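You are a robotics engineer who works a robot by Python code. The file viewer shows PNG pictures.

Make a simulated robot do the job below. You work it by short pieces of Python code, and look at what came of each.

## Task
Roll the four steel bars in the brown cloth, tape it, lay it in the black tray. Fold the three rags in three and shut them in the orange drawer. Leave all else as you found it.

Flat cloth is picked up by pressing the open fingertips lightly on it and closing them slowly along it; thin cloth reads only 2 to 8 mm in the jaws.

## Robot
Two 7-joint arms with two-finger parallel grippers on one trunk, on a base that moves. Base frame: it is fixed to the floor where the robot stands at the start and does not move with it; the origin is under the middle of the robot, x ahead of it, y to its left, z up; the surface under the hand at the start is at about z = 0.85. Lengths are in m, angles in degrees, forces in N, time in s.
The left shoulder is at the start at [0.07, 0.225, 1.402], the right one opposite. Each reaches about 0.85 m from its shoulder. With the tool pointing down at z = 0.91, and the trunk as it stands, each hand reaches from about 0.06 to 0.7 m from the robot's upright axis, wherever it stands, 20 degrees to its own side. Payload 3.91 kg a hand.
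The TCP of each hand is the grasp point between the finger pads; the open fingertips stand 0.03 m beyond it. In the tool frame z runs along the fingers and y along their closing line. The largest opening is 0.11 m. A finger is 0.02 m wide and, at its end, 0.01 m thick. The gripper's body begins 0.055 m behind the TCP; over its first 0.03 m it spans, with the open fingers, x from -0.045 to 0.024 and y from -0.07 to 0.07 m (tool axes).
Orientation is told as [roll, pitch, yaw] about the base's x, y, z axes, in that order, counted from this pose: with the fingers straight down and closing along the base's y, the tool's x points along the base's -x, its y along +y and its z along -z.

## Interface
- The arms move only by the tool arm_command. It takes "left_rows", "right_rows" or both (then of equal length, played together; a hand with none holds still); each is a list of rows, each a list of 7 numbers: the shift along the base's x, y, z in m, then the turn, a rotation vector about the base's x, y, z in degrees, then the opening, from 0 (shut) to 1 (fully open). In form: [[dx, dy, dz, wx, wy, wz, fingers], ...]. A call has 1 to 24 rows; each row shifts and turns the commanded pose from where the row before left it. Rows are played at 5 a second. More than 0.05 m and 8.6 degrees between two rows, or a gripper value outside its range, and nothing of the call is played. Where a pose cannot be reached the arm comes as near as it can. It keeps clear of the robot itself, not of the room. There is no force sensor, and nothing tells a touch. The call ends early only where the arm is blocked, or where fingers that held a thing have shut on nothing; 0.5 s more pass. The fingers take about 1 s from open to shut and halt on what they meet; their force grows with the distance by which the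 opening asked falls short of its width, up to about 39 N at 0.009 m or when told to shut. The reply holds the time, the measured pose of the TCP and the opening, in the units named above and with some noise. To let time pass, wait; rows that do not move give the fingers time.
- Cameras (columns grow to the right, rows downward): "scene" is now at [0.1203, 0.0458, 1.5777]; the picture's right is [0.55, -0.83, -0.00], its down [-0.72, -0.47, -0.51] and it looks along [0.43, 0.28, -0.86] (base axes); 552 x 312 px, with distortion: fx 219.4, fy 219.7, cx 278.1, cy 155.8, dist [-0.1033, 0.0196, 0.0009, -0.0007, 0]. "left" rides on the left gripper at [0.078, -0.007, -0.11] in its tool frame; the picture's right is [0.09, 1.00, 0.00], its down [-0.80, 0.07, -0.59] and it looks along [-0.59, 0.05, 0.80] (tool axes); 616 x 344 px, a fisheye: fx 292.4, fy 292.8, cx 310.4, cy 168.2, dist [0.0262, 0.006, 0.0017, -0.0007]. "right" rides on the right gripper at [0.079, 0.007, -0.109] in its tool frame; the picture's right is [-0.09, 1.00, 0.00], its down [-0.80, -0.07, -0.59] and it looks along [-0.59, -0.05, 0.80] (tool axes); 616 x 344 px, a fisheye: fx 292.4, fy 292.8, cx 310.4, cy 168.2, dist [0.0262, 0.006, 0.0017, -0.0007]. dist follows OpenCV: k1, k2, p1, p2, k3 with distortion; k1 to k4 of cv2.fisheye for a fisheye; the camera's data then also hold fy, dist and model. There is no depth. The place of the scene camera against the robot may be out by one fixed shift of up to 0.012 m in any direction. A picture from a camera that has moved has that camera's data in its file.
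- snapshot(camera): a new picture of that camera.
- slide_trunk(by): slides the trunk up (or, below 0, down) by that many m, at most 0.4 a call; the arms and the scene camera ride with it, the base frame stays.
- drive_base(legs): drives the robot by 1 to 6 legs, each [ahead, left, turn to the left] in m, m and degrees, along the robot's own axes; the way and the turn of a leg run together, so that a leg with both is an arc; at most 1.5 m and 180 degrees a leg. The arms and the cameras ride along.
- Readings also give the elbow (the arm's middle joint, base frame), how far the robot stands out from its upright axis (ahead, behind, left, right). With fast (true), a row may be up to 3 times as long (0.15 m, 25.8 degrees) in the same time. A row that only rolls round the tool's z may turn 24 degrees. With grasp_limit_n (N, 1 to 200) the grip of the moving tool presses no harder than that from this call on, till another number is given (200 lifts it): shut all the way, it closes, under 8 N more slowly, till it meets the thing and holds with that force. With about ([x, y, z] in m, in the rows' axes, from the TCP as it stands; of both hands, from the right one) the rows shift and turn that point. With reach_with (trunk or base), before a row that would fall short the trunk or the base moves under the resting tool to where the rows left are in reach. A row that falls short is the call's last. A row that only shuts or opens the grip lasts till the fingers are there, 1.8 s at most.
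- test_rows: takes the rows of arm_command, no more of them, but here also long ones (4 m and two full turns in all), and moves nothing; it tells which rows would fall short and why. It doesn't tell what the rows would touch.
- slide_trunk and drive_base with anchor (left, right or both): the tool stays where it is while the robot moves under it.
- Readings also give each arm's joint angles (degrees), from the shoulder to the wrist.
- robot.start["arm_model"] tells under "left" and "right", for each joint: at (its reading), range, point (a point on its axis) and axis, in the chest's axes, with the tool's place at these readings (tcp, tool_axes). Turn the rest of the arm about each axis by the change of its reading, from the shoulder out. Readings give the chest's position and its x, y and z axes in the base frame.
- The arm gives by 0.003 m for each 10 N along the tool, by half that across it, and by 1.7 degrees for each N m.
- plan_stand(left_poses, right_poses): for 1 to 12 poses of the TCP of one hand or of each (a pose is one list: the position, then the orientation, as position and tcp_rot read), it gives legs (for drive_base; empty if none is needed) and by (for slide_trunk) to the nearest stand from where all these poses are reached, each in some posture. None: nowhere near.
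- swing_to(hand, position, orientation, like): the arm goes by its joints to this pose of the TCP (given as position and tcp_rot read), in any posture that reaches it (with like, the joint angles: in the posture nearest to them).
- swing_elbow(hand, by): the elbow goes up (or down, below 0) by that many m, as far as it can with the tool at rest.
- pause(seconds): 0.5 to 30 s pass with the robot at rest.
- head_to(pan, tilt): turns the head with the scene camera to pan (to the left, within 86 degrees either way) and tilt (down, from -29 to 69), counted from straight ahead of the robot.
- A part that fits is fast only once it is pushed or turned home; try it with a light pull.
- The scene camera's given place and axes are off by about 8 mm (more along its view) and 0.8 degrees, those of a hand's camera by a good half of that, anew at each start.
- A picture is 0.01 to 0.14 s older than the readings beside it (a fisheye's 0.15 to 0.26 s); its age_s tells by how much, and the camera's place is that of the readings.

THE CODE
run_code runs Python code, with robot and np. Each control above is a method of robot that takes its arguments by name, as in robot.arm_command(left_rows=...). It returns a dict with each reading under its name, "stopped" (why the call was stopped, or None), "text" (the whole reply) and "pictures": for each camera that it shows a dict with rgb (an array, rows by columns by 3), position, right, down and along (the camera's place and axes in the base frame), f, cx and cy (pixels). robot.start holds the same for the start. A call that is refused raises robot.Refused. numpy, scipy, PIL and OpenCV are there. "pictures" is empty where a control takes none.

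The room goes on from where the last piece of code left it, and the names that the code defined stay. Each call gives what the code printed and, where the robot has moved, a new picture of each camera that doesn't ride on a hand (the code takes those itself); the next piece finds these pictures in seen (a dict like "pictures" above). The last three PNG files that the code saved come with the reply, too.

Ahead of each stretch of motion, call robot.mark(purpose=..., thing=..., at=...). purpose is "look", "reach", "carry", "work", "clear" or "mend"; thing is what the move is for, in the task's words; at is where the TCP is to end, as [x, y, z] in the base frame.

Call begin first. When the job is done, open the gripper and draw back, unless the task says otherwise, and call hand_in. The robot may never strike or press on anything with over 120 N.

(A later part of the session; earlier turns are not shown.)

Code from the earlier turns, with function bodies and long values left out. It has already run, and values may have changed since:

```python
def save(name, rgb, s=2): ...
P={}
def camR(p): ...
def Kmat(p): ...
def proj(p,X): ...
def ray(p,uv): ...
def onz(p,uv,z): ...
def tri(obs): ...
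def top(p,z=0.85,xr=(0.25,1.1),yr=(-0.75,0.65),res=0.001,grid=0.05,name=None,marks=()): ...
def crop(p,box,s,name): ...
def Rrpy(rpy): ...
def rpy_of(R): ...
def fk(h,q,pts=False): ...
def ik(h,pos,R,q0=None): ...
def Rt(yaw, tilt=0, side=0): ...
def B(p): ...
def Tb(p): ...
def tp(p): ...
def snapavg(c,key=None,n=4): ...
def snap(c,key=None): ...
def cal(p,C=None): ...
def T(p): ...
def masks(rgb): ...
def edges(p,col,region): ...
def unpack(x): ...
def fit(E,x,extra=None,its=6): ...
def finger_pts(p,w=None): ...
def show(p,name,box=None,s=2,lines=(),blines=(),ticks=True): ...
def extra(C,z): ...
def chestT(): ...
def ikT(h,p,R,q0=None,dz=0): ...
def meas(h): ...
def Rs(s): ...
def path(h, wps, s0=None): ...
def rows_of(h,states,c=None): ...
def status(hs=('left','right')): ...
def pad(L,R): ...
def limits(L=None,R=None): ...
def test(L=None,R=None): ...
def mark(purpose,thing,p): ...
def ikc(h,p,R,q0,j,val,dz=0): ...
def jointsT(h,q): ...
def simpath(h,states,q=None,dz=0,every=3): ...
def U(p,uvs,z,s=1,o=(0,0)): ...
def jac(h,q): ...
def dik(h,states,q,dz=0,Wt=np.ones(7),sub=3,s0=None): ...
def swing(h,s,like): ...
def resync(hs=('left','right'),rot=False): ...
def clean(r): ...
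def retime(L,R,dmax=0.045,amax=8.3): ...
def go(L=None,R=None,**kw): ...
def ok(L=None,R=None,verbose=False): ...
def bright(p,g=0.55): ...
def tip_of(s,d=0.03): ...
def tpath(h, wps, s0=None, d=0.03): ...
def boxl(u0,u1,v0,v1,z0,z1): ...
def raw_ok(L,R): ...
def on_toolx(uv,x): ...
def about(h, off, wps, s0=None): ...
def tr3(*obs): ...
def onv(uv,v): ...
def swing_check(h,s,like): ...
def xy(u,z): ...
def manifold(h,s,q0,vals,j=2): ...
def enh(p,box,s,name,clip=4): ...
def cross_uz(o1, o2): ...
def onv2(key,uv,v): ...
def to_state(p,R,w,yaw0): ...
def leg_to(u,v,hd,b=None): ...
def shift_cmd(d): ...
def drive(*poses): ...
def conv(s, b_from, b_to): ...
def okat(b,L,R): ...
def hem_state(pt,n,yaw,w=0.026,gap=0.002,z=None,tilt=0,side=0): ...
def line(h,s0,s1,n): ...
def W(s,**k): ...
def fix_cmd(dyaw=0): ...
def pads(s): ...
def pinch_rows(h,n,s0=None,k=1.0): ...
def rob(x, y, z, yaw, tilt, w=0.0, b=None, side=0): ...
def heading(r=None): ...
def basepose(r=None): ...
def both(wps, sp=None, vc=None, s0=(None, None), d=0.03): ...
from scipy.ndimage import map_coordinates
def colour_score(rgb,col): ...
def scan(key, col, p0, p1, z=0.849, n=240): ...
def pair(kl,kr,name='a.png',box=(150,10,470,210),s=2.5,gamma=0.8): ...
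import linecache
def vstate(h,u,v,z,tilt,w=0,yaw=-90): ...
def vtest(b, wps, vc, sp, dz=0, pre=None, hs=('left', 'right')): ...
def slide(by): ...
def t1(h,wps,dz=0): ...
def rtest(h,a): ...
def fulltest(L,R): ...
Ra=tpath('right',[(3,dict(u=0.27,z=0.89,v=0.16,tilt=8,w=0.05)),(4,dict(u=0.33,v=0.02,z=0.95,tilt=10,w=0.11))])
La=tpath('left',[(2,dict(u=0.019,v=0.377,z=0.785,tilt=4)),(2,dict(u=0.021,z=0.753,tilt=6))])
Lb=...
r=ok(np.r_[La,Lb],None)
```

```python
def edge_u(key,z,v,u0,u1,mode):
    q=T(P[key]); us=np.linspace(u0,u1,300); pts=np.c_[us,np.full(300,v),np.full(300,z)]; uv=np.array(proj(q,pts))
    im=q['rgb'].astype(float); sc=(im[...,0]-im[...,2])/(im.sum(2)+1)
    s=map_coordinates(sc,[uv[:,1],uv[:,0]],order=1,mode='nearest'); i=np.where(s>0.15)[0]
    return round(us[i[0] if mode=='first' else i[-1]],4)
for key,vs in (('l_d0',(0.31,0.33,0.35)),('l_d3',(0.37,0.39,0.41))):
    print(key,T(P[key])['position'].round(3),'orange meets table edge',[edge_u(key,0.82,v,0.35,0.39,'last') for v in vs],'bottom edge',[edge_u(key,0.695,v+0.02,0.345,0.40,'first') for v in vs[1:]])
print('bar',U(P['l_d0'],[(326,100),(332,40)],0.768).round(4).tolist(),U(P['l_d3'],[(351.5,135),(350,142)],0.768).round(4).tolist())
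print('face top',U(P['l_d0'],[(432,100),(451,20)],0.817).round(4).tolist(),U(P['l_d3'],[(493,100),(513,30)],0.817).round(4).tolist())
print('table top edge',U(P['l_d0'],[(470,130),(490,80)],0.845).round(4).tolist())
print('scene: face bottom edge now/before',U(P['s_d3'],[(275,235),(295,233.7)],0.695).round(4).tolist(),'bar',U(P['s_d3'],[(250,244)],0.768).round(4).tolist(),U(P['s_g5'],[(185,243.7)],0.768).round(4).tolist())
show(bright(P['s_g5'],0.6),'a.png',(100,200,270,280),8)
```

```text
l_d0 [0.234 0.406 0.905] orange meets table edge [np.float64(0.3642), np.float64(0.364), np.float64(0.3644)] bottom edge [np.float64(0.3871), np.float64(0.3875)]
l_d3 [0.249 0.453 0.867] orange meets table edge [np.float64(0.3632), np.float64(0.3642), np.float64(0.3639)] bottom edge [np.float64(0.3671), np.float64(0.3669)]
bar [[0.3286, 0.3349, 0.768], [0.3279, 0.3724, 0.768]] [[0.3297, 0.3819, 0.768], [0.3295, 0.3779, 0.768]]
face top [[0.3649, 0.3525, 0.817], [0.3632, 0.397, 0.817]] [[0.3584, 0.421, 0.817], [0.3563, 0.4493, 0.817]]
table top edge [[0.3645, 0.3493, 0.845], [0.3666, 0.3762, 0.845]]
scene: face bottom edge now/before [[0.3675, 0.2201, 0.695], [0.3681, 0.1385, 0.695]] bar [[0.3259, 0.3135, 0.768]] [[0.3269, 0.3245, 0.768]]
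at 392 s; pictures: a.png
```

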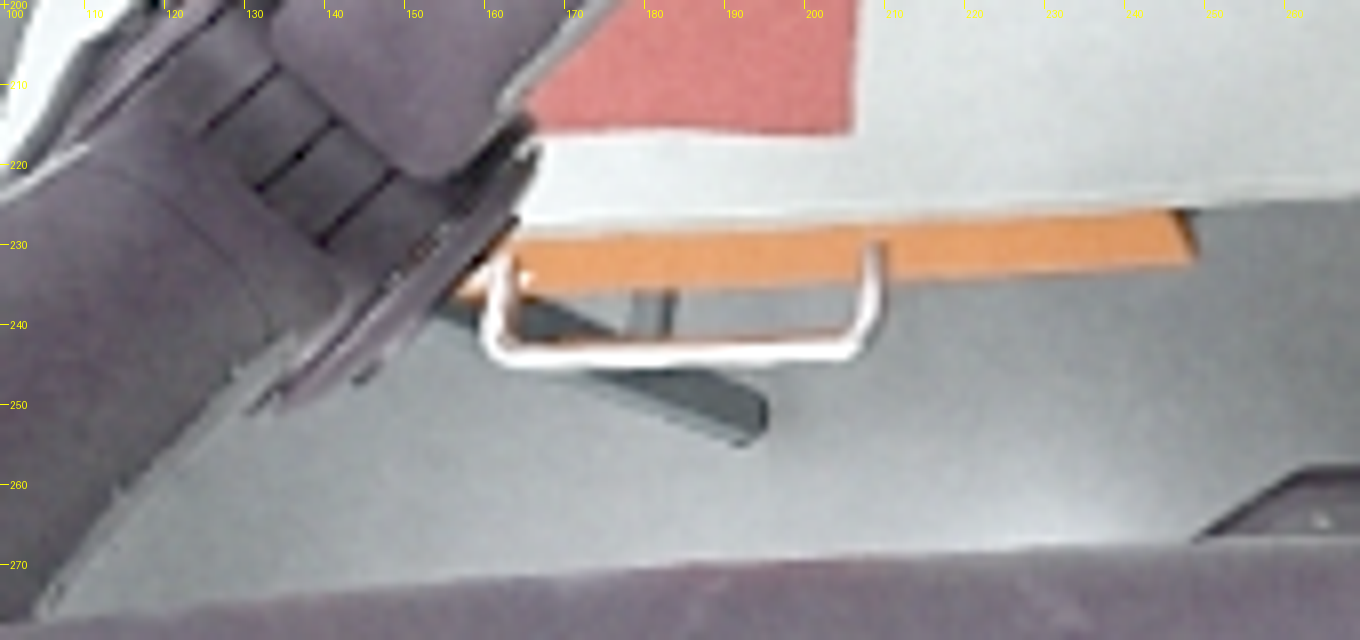

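```python
La=tpath('left',[(2,dict(u=0.285,z=0.76,tilt=26)),(3,dict(u=0.245,v=0.40,z=0.85,tilt=18,w=0.04)),(3,dict(u=0.25,v=0.45,z=0.93,tilt=12,w=0.11))])
r=ok(La,None); print(r)
if r is True:
    mark('clear','the orange drawer',La[-1])
    go(La,None)
    snapavg('scene','s_end',6); snapavg('left','l_end',3); snapavg('right','r_end',3)
    show(bright(P['s_end'],0.8),'a.png',(150,70,480,280),5)
    pair('l_end','r_end','b.png',(0,0,616,344),1.5)
    enh(P['s_end'],(272,92,402,148),12,'c.png',2.0)
    print(U(P['s_end'],[(250,244)],0.768).round(4))
```

```text
True
left pos [0.2428 0.449  0.9604] err mm [-1.  -1.   1.1] deg [ 0.  -0.  -0.5] w 0.1099 q [18.0, 76.0, -94.1, 133.9, -3.8, -57.9, 4.0] elbow [0.16 0.74 1.35]
t 394.3 chest [0.064 0.232 1.439] stopped None
[[0.3264 0.314  0.768 ]]
at 394 s; pictures: scene, a.png, b.png, c.png
```

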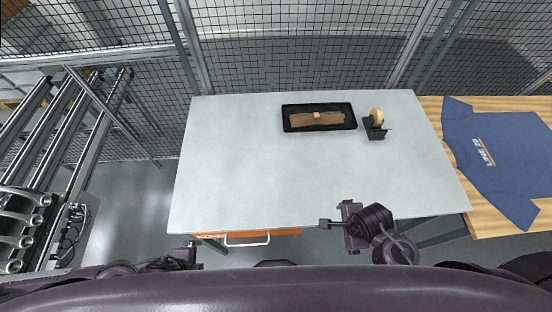

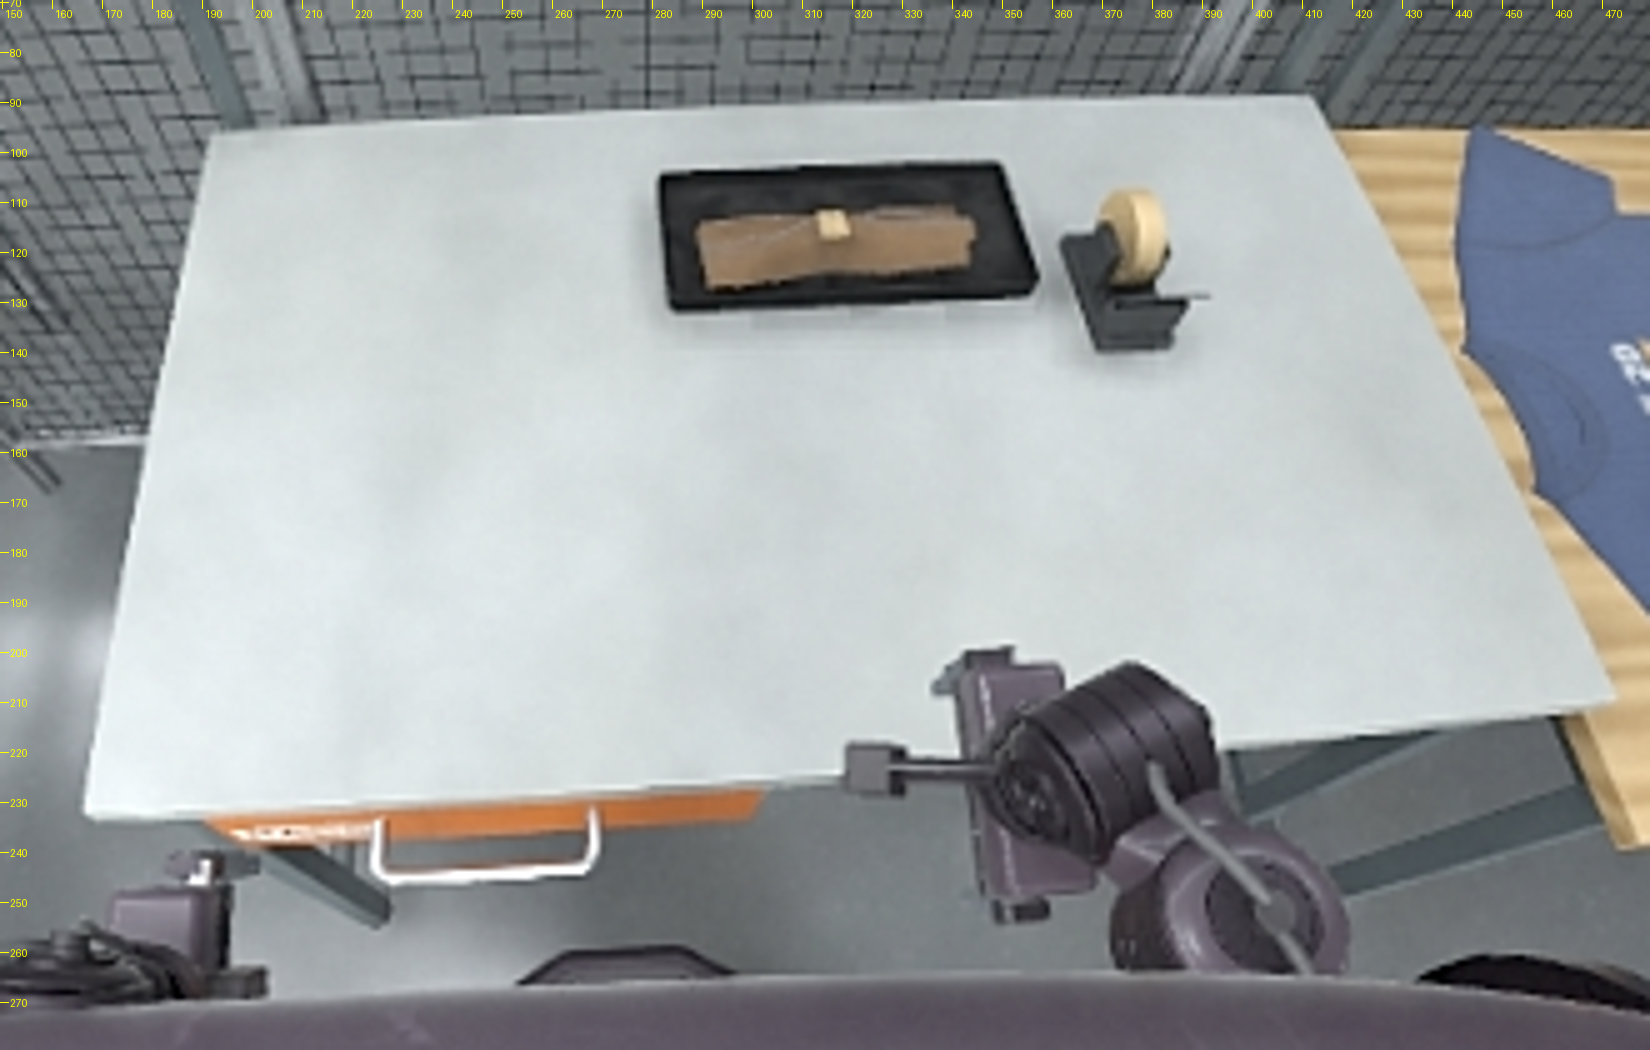

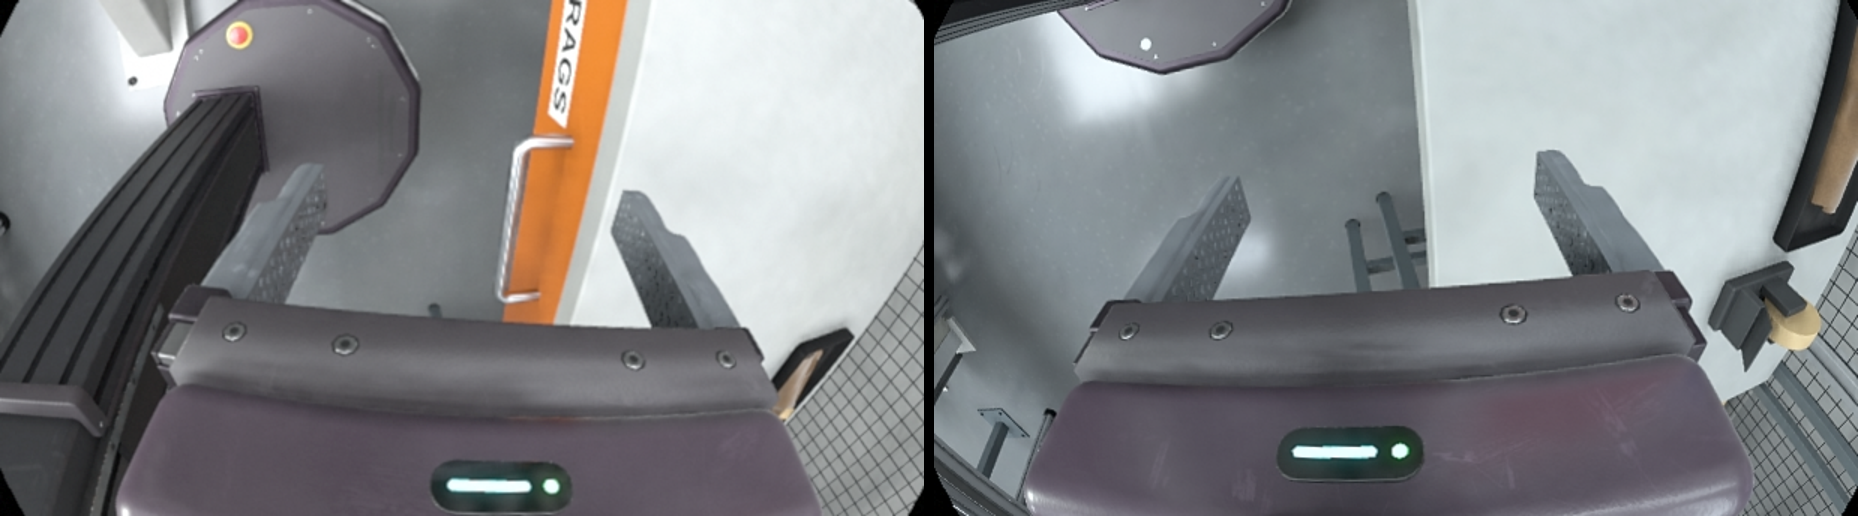

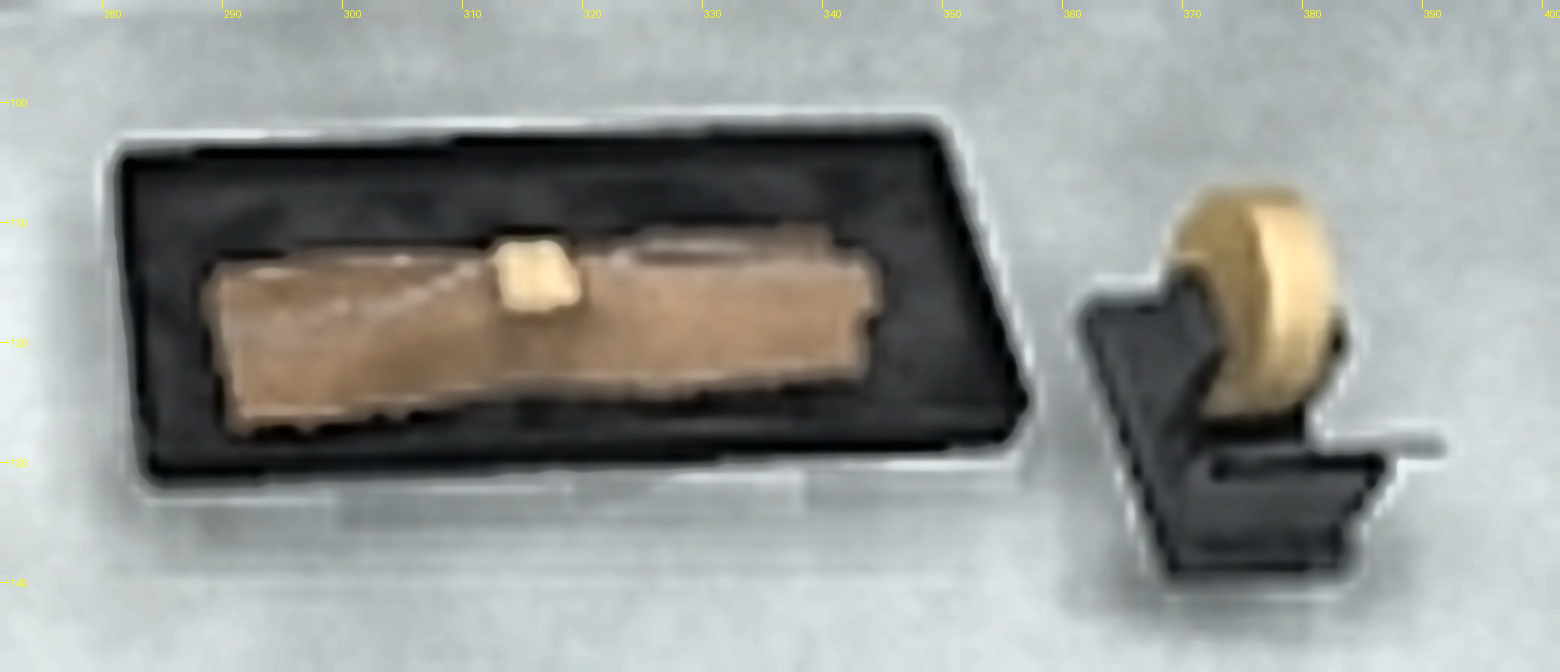

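Request:
hand_in()

```text
Handed in.
```

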